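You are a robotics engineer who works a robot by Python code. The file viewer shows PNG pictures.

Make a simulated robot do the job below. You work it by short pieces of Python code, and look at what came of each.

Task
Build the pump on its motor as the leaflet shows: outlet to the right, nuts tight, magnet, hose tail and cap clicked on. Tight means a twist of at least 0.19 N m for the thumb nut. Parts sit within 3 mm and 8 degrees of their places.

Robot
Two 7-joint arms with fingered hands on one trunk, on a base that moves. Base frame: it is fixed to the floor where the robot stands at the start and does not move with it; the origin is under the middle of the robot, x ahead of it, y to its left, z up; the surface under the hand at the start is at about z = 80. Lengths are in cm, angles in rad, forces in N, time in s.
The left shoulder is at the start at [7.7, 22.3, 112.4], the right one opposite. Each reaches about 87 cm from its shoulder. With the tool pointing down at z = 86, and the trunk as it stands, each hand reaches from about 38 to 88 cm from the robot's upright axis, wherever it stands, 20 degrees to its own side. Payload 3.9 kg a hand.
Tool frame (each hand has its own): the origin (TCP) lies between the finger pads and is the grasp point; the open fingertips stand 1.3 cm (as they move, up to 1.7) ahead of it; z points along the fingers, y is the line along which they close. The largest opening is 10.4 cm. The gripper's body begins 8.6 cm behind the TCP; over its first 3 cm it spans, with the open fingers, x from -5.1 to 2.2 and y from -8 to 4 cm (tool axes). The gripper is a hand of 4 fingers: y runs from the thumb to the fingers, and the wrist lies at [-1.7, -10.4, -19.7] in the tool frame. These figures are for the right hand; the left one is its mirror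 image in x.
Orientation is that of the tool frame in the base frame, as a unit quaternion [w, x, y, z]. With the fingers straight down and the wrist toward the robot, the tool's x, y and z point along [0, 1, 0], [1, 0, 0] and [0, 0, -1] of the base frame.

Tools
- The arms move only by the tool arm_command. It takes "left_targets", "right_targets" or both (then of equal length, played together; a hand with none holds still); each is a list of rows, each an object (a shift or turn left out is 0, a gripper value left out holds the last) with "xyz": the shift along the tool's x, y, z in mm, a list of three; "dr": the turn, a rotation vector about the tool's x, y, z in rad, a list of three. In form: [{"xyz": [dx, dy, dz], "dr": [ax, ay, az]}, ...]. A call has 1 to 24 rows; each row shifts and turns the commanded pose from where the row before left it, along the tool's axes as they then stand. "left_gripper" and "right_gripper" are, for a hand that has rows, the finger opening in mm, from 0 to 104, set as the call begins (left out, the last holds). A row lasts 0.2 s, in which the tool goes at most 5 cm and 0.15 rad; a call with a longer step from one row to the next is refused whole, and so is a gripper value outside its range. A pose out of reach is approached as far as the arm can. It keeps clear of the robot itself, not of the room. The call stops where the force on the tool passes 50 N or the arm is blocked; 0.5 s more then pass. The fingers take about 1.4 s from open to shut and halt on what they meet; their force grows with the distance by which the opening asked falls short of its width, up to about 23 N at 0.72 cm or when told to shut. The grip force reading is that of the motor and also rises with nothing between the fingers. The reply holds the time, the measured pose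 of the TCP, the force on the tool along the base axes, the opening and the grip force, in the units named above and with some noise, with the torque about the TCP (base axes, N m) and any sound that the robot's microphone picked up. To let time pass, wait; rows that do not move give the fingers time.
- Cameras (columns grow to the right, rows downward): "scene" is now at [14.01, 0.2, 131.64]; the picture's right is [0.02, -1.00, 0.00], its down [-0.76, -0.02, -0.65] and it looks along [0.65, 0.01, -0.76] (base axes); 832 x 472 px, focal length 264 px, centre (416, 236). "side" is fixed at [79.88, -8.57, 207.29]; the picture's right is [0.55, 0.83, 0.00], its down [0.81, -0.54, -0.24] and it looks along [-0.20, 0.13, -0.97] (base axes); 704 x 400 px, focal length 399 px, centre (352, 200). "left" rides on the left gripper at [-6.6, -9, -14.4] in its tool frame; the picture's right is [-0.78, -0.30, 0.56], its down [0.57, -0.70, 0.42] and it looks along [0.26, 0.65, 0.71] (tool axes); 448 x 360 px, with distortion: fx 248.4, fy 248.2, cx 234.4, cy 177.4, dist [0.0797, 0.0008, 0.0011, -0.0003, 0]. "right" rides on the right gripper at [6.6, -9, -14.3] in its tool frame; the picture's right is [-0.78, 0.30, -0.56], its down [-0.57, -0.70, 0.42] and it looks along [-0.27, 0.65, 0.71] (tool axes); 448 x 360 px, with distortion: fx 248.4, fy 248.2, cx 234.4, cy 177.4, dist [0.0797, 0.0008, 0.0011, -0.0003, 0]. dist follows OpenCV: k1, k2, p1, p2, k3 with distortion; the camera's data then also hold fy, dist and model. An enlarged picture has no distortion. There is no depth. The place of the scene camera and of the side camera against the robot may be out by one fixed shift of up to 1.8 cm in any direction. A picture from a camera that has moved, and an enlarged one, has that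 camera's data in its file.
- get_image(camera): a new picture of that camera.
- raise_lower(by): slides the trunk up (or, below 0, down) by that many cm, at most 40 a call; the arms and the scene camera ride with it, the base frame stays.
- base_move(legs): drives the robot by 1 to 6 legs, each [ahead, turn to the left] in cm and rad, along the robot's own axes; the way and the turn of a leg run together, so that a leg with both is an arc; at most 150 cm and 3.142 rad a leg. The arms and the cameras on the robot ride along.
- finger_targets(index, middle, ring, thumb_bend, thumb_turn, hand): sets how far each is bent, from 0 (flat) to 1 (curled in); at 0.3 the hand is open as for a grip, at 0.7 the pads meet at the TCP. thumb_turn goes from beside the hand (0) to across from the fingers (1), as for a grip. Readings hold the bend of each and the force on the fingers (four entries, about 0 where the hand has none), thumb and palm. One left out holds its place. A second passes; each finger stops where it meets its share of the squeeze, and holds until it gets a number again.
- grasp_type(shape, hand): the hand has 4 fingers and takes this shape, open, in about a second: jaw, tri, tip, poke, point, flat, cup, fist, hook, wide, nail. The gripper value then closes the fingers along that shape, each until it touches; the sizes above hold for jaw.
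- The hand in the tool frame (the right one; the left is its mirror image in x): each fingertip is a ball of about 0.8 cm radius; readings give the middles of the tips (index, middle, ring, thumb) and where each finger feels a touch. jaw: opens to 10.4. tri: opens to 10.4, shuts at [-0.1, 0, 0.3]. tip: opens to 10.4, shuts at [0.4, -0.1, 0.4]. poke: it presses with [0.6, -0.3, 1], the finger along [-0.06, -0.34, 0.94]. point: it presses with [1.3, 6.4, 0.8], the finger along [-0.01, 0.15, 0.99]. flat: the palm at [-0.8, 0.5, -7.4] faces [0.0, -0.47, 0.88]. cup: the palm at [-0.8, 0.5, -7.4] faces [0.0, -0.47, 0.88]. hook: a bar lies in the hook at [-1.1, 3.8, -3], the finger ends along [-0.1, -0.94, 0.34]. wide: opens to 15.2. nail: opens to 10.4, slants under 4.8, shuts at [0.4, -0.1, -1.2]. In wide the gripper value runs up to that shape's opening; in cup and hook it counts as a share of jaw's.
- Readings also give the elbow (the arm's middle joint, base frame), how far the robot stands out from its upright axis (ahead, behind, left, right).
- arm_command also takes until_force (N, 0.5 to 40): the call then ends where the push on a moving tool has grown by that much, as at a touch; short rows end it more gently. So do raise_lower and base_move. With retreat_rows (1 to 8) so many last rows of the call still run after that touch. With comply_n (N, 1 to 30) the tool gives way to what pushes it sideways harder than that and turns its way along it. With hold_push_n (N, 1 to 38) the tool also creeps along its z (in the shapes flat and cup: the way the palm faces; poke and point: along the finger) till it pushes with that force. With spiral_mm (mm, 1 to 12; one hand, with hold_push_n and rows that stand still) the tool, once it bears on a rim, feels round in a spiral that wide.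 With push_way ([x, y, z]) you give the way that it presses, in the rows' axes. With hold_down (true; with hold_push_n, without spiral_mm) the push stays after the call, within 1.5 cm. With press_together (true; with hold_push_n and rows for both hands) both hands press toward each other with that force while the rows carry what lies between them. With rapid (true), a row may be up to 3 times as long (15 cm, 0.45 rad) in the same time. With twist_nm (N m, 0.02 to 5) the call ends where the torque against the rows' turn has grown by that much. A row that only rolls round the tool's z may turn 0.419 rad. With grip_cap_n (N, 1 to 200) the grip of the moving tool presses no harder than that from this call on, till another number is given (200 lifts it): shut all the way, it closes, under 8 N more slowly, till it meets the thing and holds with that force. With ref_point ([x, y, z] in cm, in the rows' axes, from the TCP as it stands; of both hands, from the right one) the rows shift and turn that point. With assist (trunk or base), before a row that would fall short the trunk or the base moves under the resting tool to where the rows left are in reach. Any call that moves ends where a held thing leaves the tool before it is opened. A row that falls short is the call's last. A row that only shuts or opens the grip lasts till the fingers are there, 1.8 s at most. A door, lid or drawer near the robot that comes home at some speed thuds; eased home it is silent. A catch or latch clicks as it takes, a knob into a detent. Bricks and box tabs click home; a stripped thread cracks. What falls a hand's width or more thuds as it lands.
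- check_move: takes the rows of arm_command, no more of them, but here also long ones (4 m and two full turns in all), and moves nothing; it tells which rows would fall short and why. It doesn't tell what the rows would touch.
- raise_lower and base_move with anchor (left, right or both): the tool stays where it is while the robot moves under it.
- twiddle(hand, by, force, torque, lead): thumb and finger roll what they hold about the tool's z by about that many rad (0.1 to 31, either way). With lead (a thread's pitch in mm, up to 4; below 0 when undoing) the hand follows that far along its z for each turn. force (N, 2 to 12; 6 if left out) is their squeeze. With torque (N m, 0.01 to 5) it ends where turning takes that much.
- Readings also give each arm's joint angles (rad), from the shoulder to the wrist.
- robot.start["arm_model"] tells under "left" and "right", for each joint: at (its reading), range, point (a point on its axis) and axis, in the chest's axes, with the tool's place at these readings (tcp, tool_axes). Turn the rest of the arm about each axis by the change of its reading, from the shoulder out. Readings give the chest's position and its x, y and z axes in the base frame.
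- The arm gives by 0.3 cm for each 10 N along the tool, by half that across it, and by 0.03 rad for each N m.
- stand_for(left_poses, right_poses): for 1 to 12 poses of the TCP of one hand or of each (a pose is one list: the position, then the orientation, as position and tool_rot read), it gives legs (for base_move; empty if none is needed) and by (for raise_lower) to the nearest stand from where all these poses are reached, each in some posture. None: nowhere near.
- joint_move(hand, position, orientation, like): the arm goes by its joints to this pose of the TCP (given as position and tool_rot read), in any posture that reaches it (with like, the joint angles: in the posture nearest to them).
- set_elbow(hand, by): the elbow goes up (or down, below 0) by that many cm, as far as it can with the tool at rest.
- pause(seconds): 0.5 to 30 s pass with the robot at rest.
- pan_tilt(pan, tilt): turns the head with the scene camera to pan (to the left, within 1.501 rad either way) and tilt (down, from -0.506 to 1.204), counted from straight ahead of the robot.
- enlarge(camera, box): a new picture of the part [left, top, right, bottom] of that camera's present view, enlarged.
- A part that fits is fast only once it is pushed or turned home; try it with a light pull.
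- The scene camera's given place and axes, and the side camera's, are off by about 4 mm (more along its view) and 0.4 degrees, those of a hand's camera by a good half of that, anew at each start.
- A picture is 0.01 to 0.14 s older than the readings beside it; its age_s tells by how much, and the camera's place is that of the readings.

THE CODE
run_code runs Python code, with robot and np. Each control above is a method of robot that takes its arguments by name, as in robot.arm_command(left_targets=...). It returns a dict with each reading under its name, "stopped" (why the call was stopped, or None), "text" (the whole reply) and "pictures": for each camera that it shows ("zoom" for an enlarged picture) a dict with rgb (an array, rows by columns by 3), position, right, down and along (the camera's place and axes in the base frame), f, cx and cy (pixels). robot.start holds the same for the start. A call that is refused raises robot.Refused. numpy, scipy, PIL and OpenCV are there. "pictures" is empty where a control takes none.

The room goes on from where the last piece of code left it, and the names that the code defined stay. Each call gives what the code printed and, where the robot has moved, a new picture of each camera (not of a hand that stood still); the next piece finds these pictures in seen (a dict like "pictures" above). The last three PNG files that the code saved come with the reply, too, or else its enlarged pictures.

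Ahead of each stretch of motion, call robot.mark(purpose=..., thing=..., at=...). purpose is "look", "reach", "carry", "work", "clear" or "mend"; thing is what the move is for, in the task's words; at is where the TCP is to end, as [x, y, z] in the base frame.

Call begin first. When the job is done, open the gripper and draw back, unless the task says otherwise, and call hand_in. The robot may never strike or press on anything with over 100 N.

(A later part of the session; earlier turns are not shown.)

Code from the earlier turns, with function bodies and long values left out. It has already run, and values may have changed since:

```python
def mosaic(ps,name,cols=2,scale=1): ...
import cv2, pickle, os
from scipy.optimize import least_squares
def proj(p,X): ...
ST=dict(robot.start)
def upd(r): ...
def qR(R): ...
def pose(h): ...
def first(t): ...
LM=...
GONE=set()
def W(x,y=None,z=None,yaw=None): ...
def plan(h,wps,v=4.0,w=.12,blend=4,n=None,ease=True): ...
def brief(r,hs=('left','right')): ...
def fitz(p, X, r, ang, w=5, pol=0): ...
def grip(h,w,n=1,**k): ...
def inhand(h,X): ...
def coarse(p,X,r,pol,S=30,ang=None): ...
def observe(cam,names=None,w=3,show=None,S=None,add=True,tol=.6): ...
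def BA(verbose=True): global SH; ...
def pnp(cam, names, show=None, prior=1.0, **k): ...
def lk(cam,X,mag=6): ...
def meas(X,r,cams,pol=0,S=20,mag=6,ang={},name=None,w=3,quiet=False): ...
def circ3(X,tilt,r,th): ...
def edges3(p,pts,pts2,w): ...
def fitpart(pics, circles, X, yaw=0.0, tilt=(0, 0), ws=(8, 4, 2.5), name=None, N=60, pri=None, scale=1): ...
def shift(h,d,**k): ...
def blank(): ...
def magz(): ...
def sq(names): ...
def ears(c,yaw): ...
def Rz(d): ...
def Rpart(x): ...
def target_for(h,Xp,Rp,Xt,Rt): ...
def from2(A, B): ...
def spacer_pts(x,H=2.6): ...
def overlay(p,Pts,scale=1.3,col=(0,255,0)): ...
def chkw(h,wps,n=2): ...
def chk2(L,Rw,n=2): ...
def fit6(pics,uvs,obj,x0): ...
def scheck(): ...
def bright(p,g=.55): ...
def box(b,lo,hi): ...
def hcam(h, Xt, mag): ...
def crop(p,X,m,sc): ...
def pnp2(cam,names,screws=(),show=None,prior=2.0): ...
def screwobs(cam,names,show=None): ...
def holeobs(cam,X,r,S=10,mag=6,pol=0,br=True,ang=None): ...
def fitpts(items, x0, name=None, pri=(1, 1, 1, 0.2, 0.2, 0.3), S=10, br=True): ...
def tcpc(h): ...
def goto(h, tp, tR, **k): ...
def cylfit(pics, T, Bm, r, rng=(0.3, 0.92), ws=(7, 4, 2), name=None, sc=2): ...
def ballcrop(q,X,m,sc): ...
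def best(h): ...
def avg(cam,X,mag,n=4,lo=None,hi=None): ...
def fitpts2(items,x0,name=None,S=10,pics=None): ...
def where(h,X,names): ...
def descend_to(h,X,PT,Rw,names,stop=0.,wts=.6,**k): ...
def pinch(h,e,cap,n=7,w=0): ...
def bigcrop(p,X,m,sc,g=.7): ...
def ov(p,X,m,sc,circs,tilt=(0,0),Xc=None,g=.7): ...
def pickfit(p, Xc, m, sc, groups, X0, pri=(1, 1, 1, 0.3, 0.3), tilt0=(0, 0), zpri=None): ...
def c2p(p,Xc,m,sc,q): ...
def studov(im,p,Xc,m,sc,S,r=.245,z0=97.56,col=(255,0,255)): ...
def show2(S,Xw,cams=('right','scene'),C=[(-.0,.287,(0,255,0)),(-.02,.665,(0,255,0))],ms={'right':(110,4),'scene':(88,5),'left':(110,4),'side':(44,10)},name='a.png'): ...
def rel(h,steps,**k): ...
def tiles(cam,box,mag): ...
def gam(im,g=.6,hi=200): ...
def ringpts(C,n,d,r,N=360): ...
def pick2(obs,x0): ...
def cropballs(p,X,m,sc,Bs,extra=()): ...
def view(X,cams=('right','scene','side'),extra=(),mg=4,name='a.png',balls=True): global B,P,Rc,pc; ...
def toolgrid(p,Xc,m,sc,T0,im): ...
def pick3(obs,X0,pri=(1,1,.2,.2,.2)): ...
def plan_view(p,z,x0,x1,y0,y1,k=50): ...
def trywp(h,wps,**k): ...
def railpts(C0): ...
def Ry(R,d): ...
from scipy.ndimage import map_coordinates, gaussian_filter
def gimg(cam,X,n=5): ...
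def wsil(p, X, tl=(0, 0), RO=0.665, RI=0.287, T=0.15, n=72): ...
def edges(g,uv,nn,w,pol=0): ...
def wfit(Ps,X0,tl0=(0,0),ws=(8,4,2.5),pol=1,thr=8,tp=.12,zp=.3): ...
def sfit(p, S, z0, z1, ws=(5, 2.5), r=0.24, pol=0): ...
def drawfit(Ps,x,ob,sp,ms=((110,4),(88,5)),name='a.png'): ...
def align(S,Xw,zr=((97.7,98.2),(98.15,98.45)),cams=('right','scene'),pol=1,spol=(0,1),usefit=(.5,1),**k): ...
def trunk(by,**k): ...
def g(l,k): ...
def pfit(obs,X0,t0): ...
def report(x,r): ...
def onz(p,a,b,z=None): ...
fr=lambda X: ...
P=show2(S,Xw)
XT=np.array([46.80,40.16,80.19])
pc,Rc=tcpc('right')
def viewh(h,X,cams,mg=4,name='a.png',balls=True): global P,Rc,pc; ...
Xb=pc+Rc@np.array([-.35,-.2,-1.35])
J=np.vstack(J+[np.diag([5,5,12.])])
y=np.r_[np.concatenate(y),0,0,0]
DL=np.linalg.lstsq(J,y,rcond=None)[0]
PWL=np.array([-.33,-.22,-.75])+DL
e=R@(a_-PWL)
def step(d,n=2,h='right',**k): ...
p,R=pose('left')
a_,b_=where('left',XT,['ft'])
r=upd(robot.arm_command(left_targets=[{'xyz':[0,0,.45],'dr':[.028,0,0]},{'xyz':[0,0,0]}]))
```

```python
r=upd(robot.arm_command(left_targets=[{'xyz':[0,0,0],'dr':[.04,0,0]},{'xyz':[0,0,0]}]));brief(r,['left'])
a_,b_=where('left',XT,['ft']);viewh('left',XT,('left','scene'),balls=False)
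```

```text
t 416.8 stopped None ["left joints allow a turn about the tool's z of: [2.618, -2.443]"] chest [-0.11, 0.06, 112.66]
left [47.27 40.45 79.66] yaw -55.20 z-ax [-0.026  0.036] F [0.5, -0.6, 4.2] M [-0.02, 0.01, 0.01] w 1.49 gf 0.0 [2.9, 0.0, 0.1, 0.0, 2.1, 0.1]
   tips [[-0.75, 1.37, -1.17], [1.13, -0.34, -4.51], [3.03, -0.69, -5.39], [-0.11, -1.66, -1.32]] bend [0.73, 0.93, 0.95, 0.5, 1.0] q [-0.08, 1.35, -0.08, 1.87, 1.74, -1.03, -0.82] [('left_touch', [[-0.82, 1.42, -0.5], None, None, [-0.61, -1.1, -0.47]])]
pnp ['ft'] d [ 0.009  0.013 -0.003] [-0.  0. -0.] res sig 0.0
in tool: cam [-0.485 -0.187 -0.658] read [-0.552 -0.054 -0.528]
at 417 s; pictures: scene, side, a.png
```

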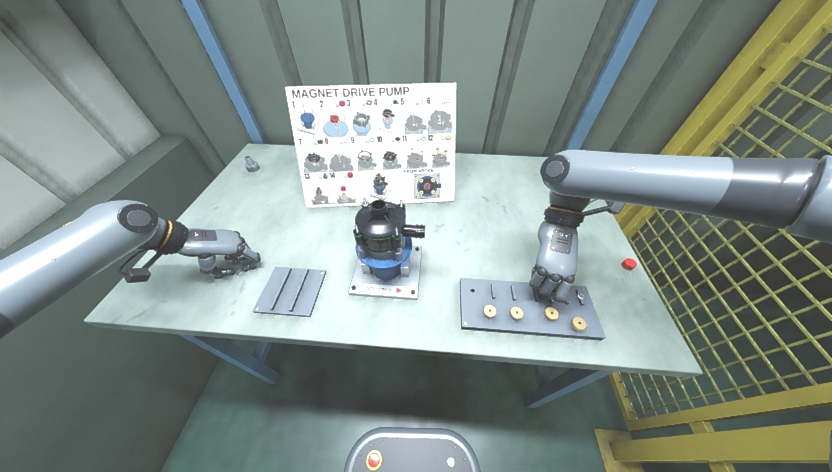

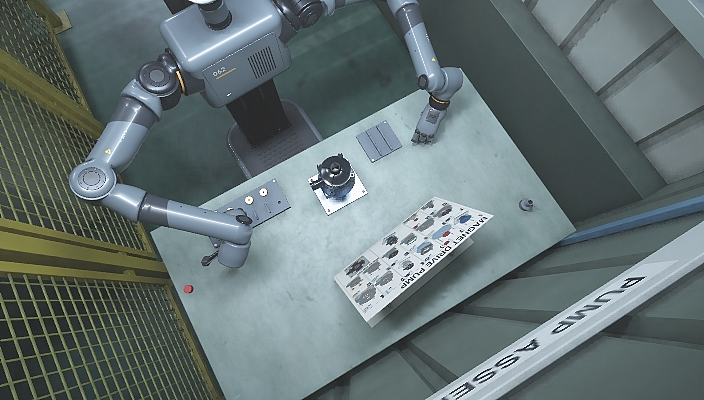

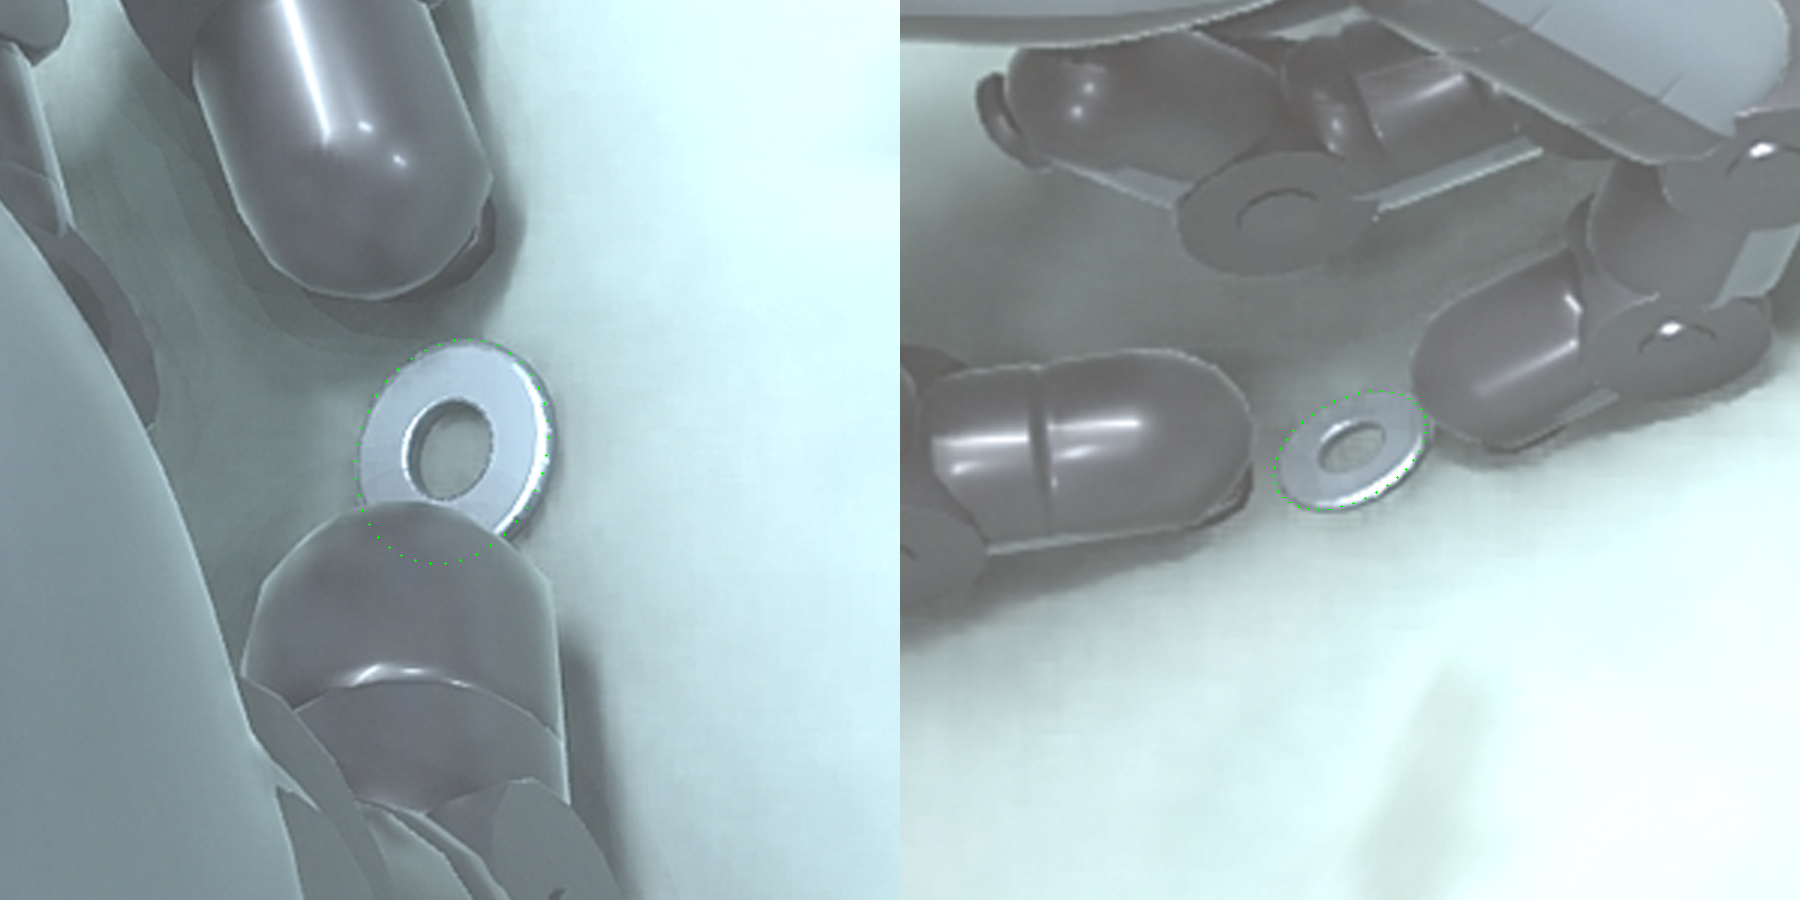

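```python
r=grip('left',4,n=3,grip_cap_n=4)
a_,b_=where('left',XT,[]);viewh('left',XT,('left','scene'),balls=False)
```

```text
t 417.9 stopped None ["left joints allow a turn about the tool's z of: [2.618, -2.443]"] chest [-0.1, 0.05, 112.66]
left [47.28 40.41 79.64] yaw -55.20 z-ax [-0.026  0.036] F [0.6, -0.6, 4.2] M [-0.04, 0.04, 0.0] w 0.87 gf 4.0 [6.3, 0.1, 0.1, 0.0, 3.9, 0.0]
   tips [[-0.82, 1.08, -1.15], [1.12, -0.25, -5.0], [3.03, -0.7, -5.9], [0.0, -1.28, -1.34]] bend [0.75, 0.96, 0.98, 0.5, 1.0] q [-0.08, 1.35, -0.08, 1.87, 1.74, -1.03, -0.82] [('left_mean force', [0.56, -0.89, 4.56]), ('left_touch', [[-0.63, 0.81, -0.47], None, None, [-0.21, -0.76, -0.53]])]
pnp [] d [0. 0. 0.] [0. 0. 0.] res sig None
in tool: cam [-0.469 -0.238 -0.67 ] read [-0.537 -0.093 -0.546]
at 418 s; pictures: scene, left, side, a.png
```

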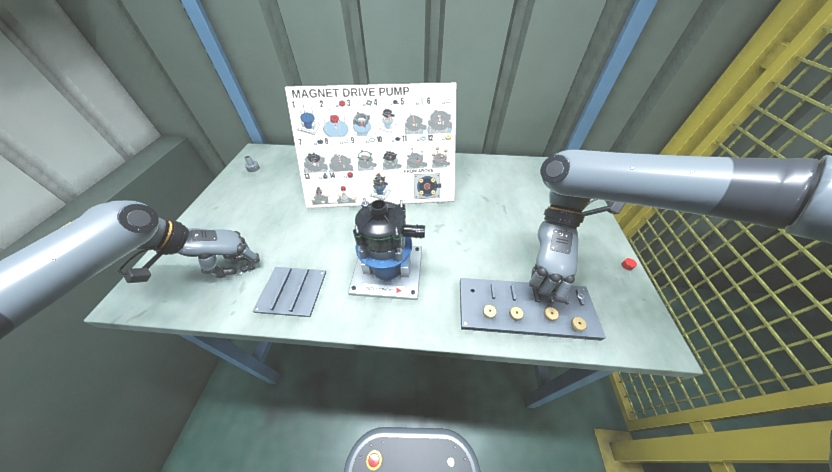

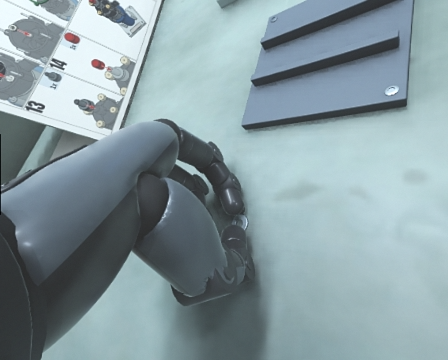

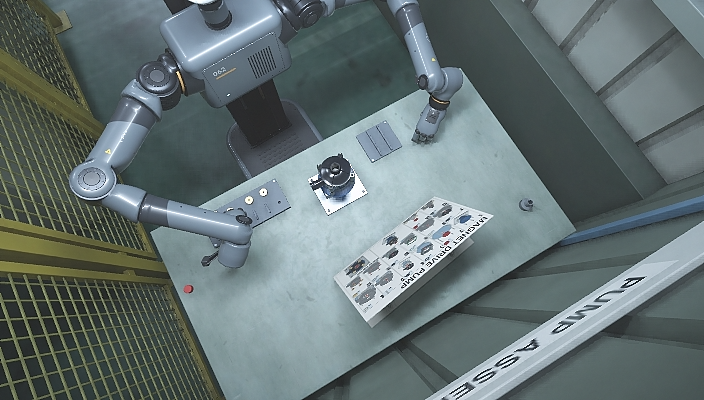

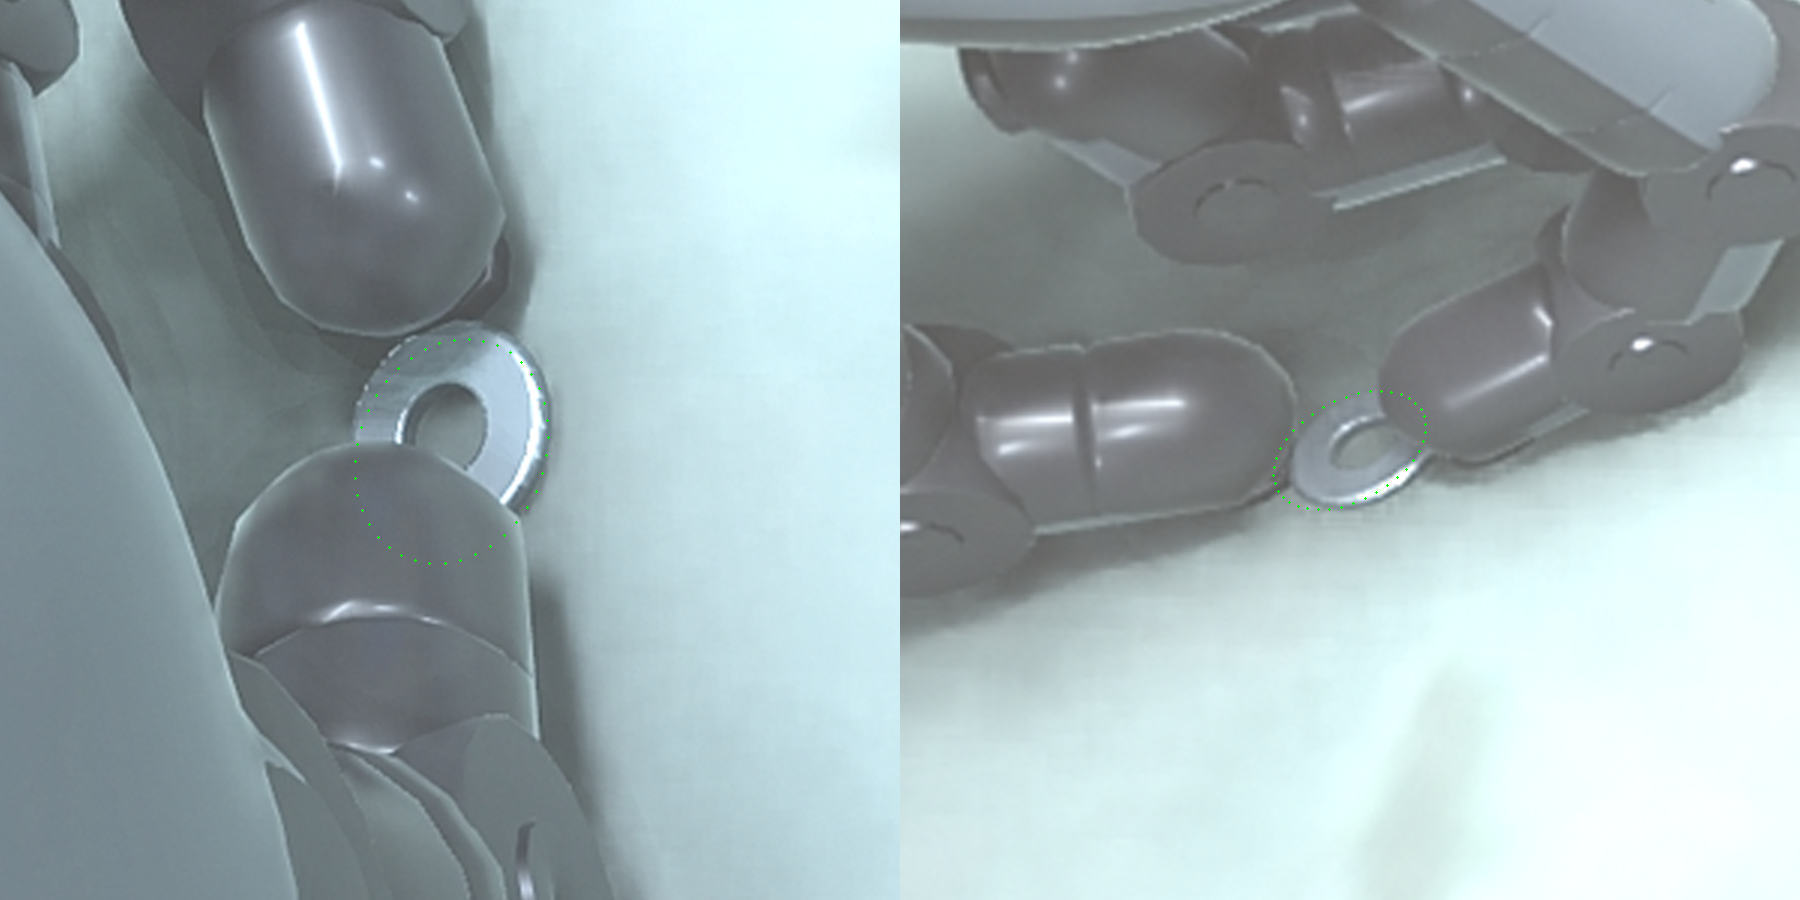

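```python
GONE.add('ft')
robot.mark(purpose='carry',thing='steel washer',at=[51.2,2.3,98.0])
r=rel('left',[[0,0,.25],[0,0,.35],[0,0,.25]])
pc,Rc=tcpc('left');WL=np.array([-.47,-.13,-.6]);Xw=pc+Rc@WL
def creep(h,Xw,T=3):
    A=[gimg(c,Xw,4) for c in (h,'scene')];r=upd(robot.pause(seconds=T));print(r['clock'],r['stopped'],ST[h+'_finger forces'],ST[h+'_grip_width'],r.get(h+'_touch'))
    B=[gimg(c,Xw,4) for c in (h,'scene')];ims=[]
    for a,b,(m,sc) in zip(A,B,((75,4),(60,5))):
        c=proj(a,Xw)[0];cr=lambda q:cv2.resize(cv2.getRectSubPix(q.astype(np.float32),(2*m,2*m),(float(c[0]),float(c[1]))),None,fx=sc,fy=sc,interpolation=cv2.INTER_CUBIC)
        ims+=[np.clip(cr(a['rgb']),0,255).astype(np.uint8),np.clip(cr(b['rgb']),0,255).astype(np.uint8),np.clip(128+3*cr(b['raw']-a['raw']),0,255).astype(np.uint8)]
    mosaic(ims,'a.png',3);return A,B
A,B=creep('left',Xw)
```

```text
t 418.9 stopped None ["left joints allow a turn about the tool's z of: [2.618, -2.443]"] chest [-0.06, 0.1, 112.66]
left [47.29 40.38 80.19] yaw -55.20 z-ax [-0.026  0.038] F [-0.2, 0.1, -0.2] M [0.02, 0.03, -0.03] w 0.75 gf 4.5 [2.9, 0.0, 0.1, 0.0, 3.0, 0.0]
   tips [[-0.82, 1.08, -1.15], [1.11, -0.29, -5.37], [3.03, -0.61, -6.05], [0.0, -1.28, -1.34]] bend [0.74, 0.98, 1.0, 0.5, 1.0] q [-0.1, 1.36, -0.06, 1.88, 1.75, -1.04, -0.81] [('left_touch', [[-0.3, 0.52, -0.54], None, None, [-0.12, -0.71, -0.47]])]
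421.9 None [2.9, 0.1, 0.0, 0.1, 2.9, 0.0] 0.75 [[-0.28, 0.42, -0.43], None, None, [-0.14, -0.63, -0.5]]
at 422 s; pictures: scene, left, side, a.png
```

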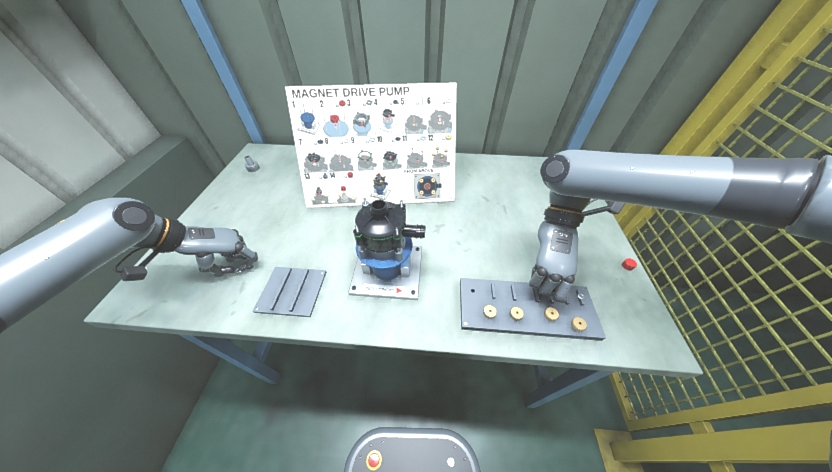

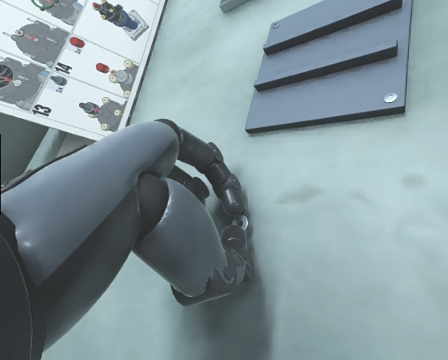

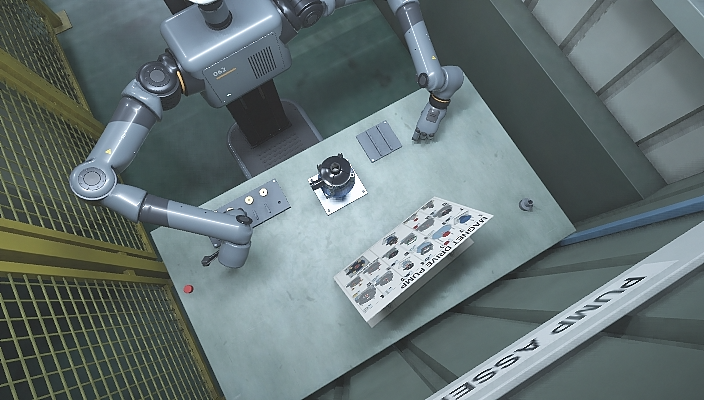

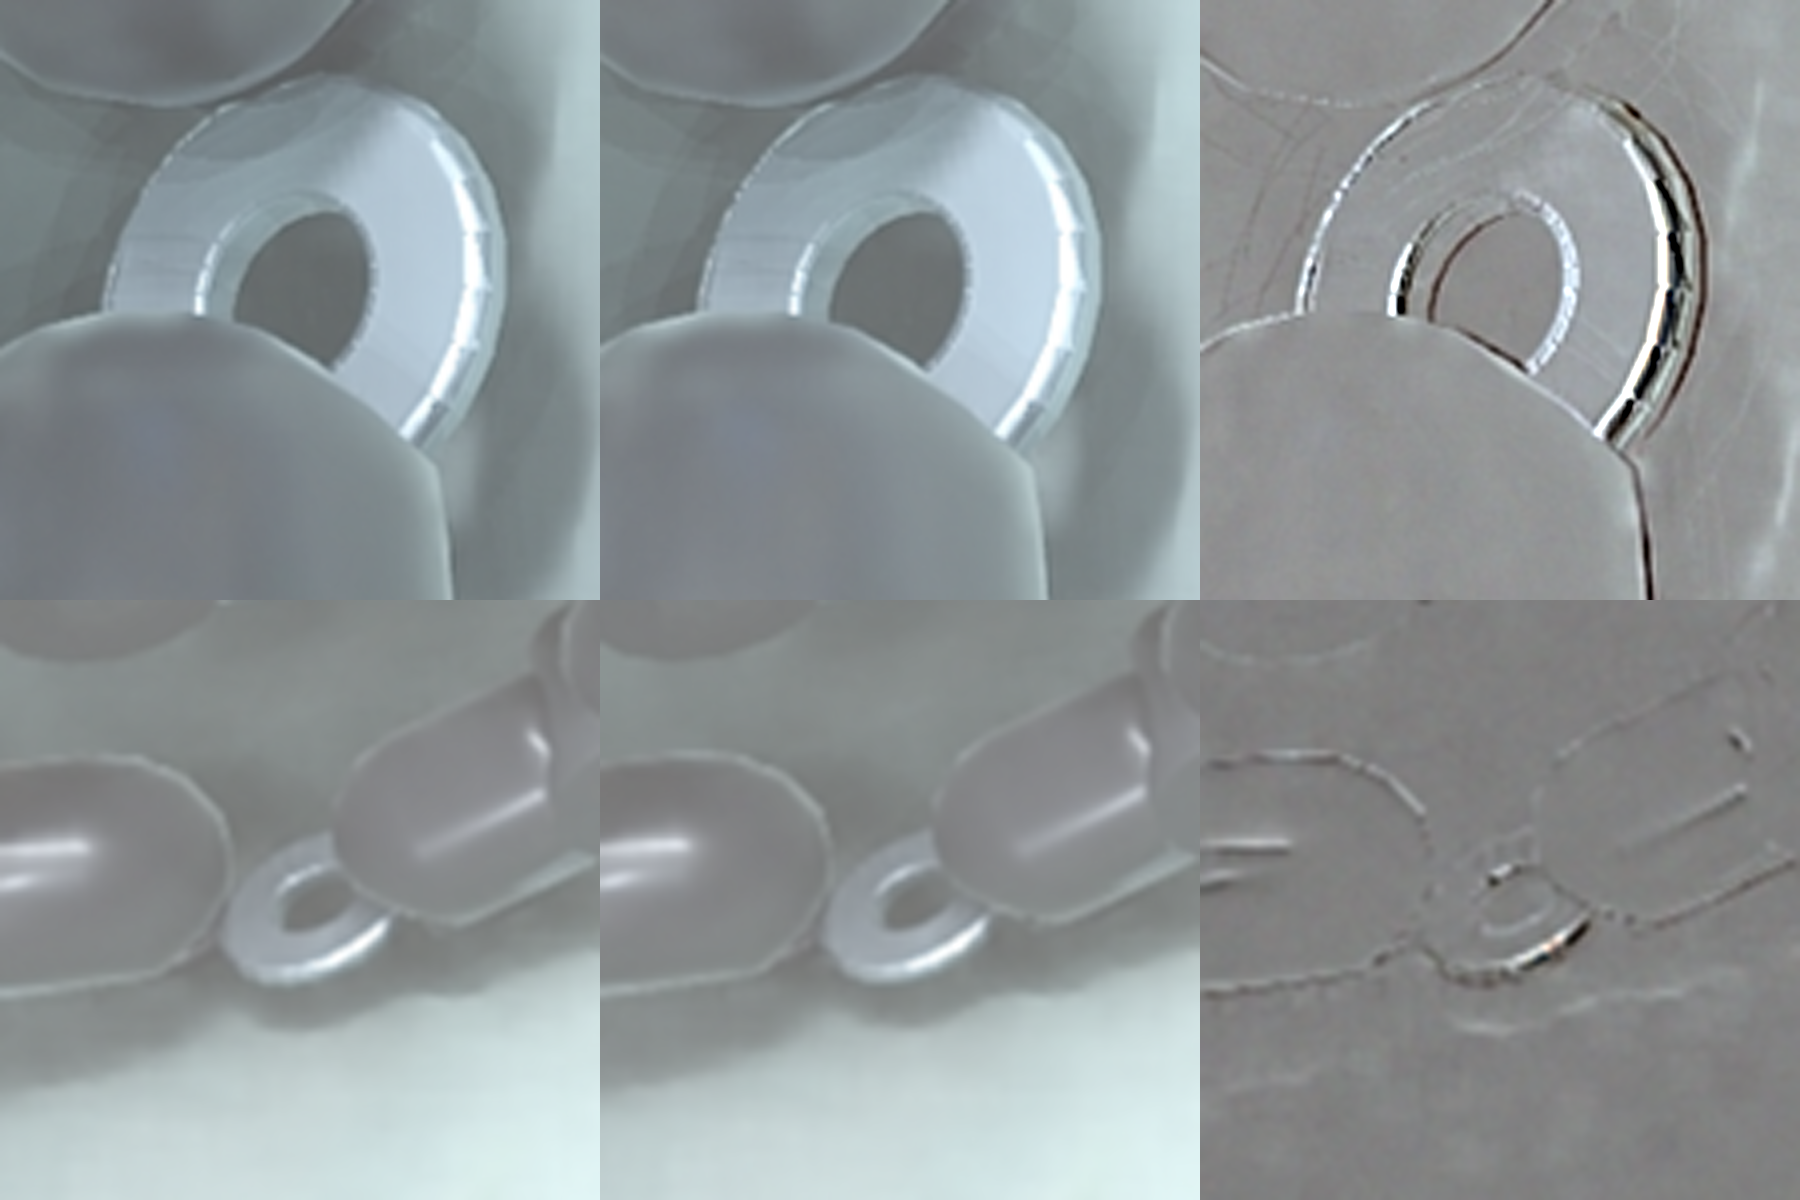

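```python
def shift2(a,b,Xw,m=70):
    c=proj(a,Xw)[0];out=[]
    for off,w in (((35,-10),24),((-45,45),24),((-35,-58),14)):
        cc=(float(c[0]+off[0]),float(c[1]+off[1]));t=cv2.getRectSubPix(a['g'].astype(np.float32),(2*w,2*w),cc);t=t-t.mean()
        def f(d):
            q=map_coordinates(b['g'],np.mgrid[-w+.5:w,-w+.5:w]+np.array([cc[1]+d[1],cc[0]+d[0]])[:,None,None],order=3);return (q-q.mean()-t).ravel()
        out.append(least_squares(f,[0,0],diff_step=None,x_scale=1).x.round(2))
    return out
print('first 3 s (washer, thumb, index) px',shift2(A[0],B[0],Xw))
B0_=B;A,B=creep('left',Xw,2);print('next 2 s',shift2(A[0],B[0],Xw))
```

```text
first 3 s (washer, thumb, index) px [array([-1.2 , -0.01]), array([-1.51, -0.06]), array([-1.22, -0.01])]
423.9 None [3.1, 0.1, 0.0, 0.0, 3.0, 0.0] 0.74 [[-0.64, 0.48, -0.53], None, None, [-0.15, -0.85, -0.53]]
next 2 s [array([ 4.26, -2.02]), array([ 6.93, -2.73]), array([ 0.9 , -0.06])]
at 424 s; pictures: scene, side, a.png
```

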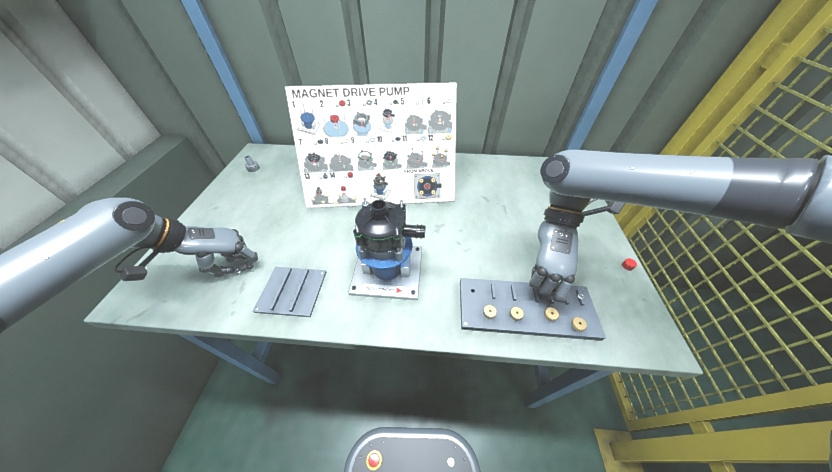

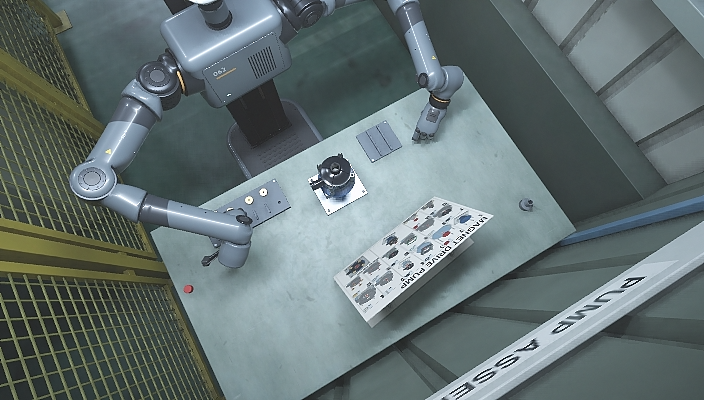

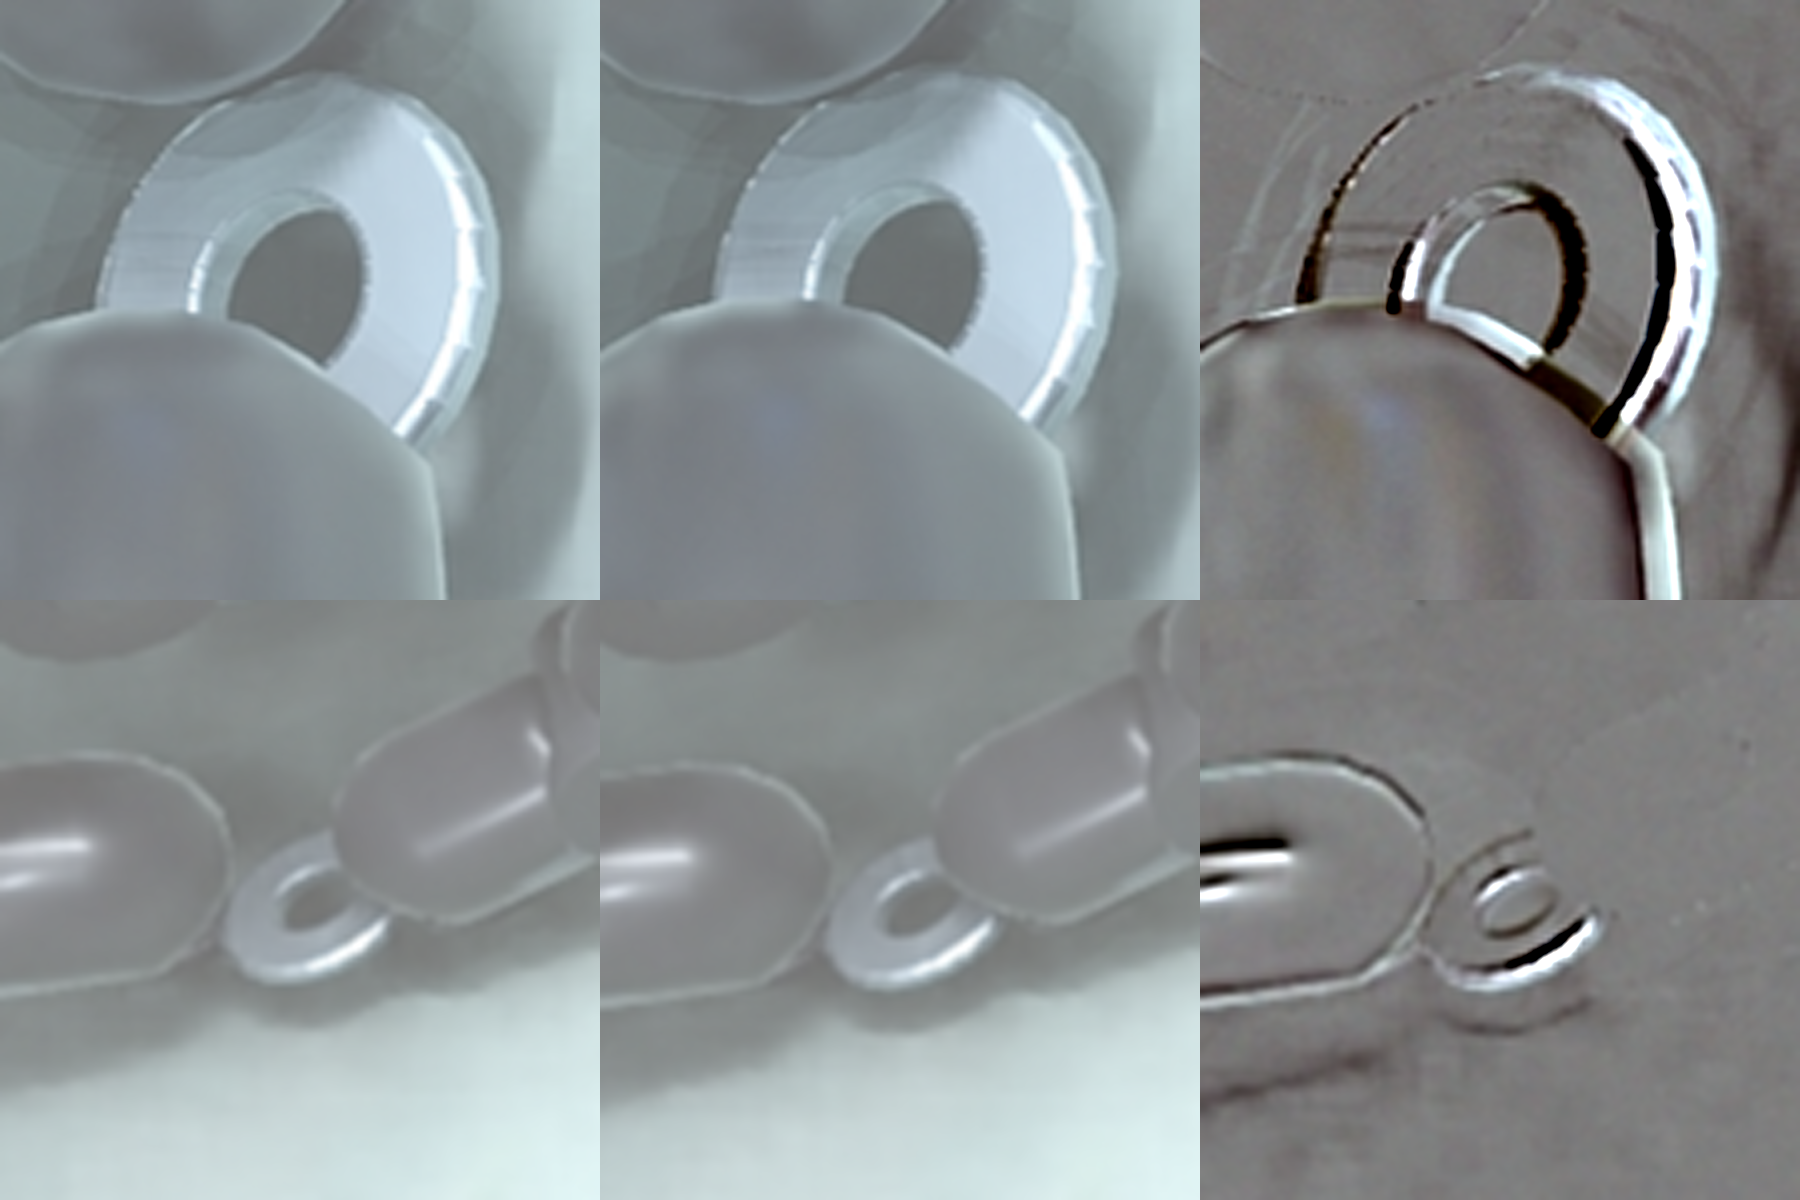

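```python
A,B=creep('left',Xw,3);print('next 3 s',shift2(A[0],B[0],Xw));print(ST['left_fingertips'],ST['left_bend'],ST['left_finger_force'])
```

```text
426.9 None [3.2, 0.0, 0.0, 0.1, 3.1, 0.0] 0.74 [[-0.61, 0.53, -0.51], None, None, [-0.17, -0.79, -0.44]]
next 3 s [array([ 0., -0.]), array([-0.01,  0.02]), array([ 0.02, -0.  ])]
[[-0.82, 1.08, -1.15], [1.11, -0.29, -5.37], [3.03, -0.61, -6.05], [-0.1, -1.31, -1.34]] [0.74, 0.98, 1.0, 0.5, 1.0] 3.6
at 427 s; pictures: scene, side, a.png
```

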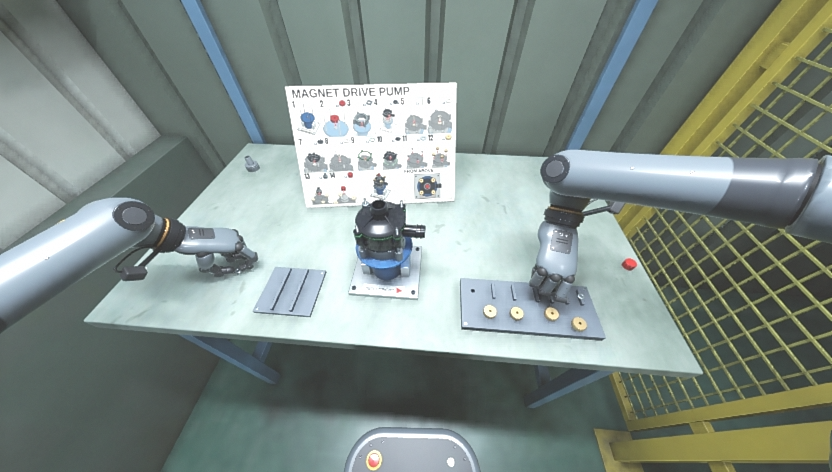

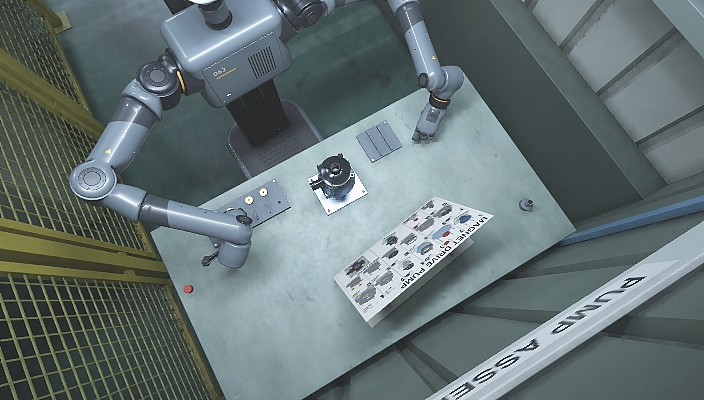

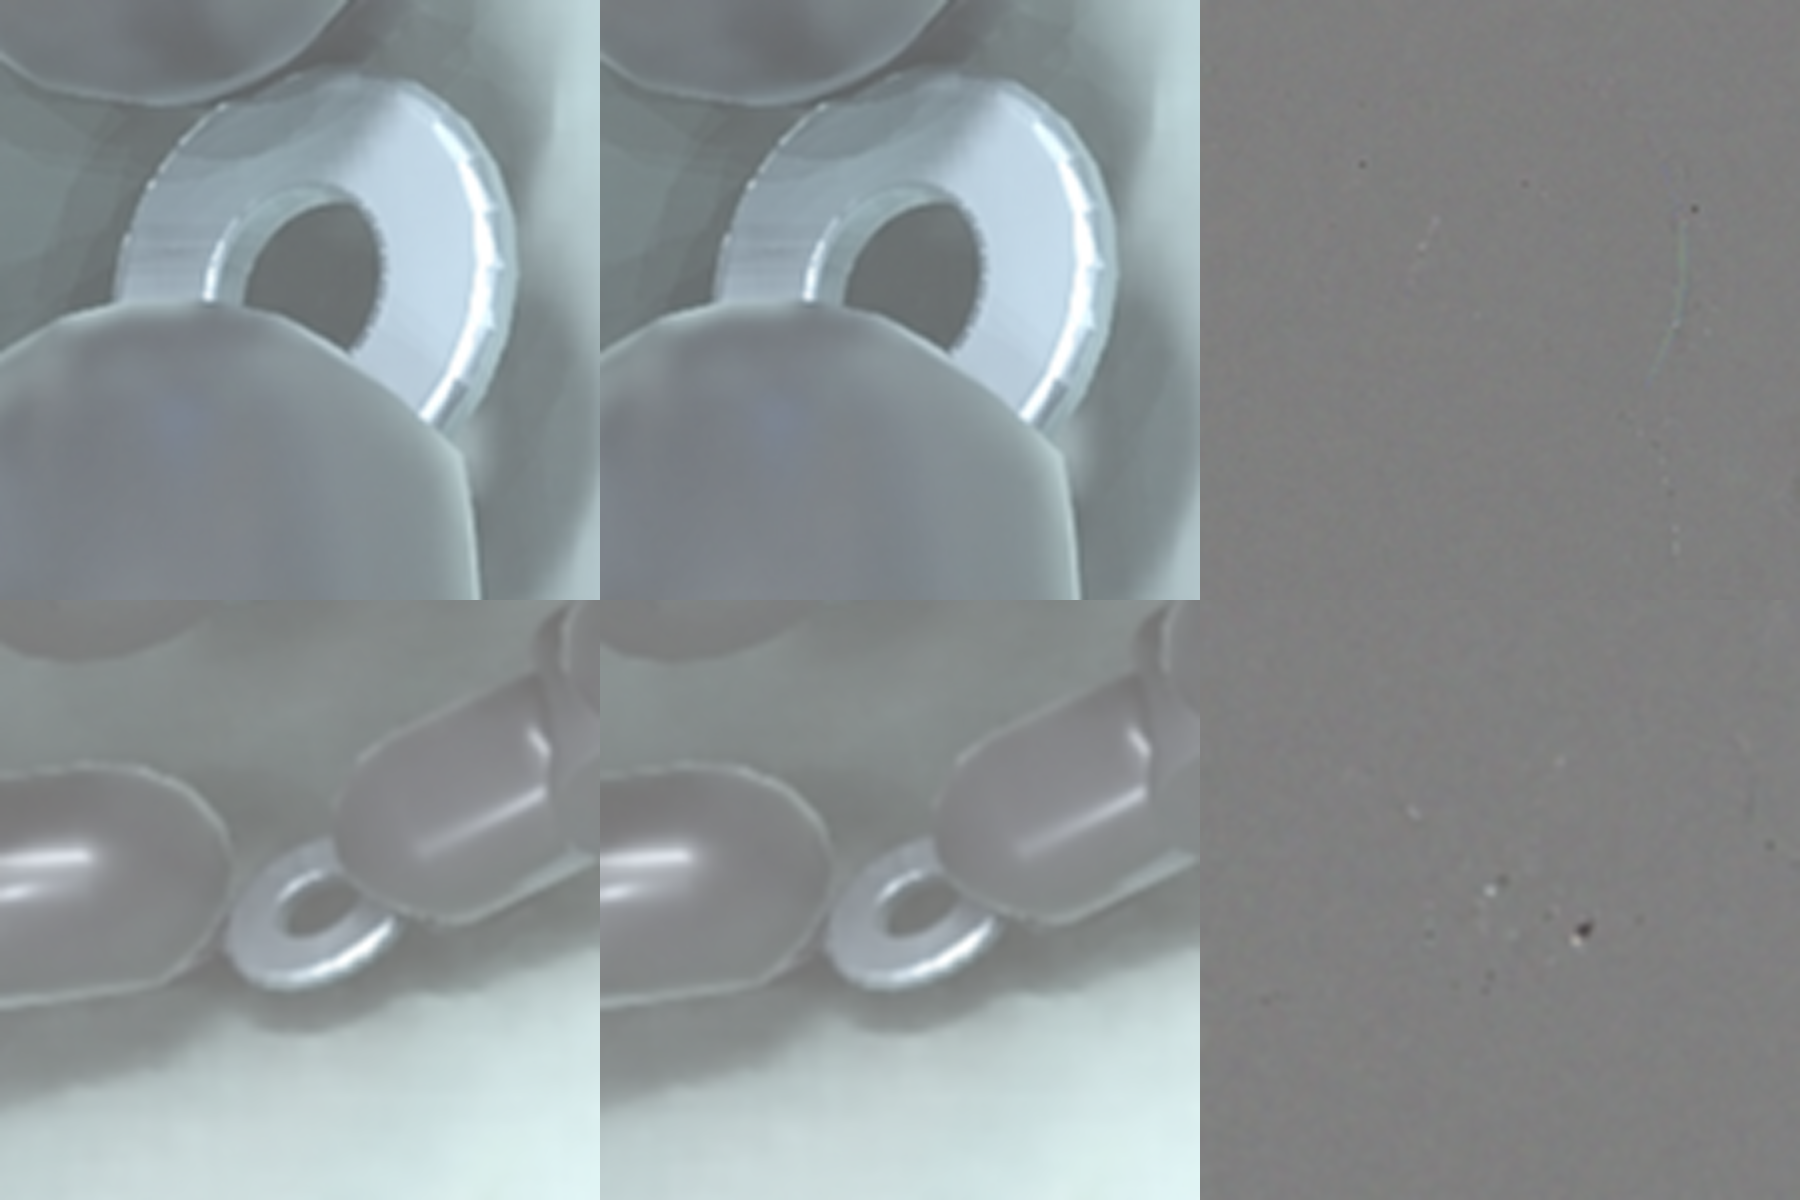

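```python
pnp2('scene',['n1','n2','NL','NR','FL','FR'])
Ps=[gimg(c,Xw) for c in ('left','scene')]
x,ob=wfit(Ps,Xw+Rc@np.array([-.08,.05,0]),pol=0,thr=3)
pc,Rc=tcpc('left');WL=Rc.T@(x[:3]-pc);print(WL);drawfit(Ps,x,ob,[np.zeros((0,2))]*2)
def carry(h,wps,v=3.2,w=.1,blend=3,slow=(.55,.3,.15),**k):
    # the last stretch (straight down) is run in ever shorter rows
    dz=sum(slow)+.9;last=wps[-1];pre=wps[:-1]+[W(last[0]+np.array([0,0,dz]),last[1])]
    rows=plan(h,pre,v,w,blend);Rl=last[1]
    rows+=[{'xyz':[float(q) for q in Rl.T@np.array([0,0,-10.*s])]} for s in (.9,)+tuple(slow)]
    t=robot.check_move(**{h+'_targets':rows})['text']
    if k.pop('dry',False): return len(rows),first(t)[:200]
    if 'every row is in reach' not in t: print('NOT RUN:',first(t)); raise RuntimeError('reach')
    r=upd(robot.arm_command(**{h+'_targets':rows},**k));brief(r,[h]);return r
S=LM['FR'][0].copy();p,R=pose('left');RN=Ry(R,-105+55.2)
pf=S+[0,0,1.05]-RN@WL+[.1,0,.05]
wps=[W(p+[0.3,-.5,5],Ry(R,-2)),W([51,24,99],Ry(R,-25)),W([51.8,11,102.2],Ry(R,-43)),W(pf,RN)]
print(type(wps[-1]),pf,carry('left',wps,dry=True))
```

```text
pnp ['n1', 'n2', 'NL', 'NR'] d [-0.018  0.017  0.01 ] [ 0.3  0.2 -0.4] res sig 2.3
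washer [46.783 40.116 80.887] tilt [-1.  -1.3] bias [-0.33  0.69] n [(42, 43), (49, 54)] med 0.94
[-0.479 -0.06  -0.547]
<class 'tuple'> [51.627  2.233 99.497] (21, 'every row is in reach')
at 427 s; pictures: scene, side, a.png
```

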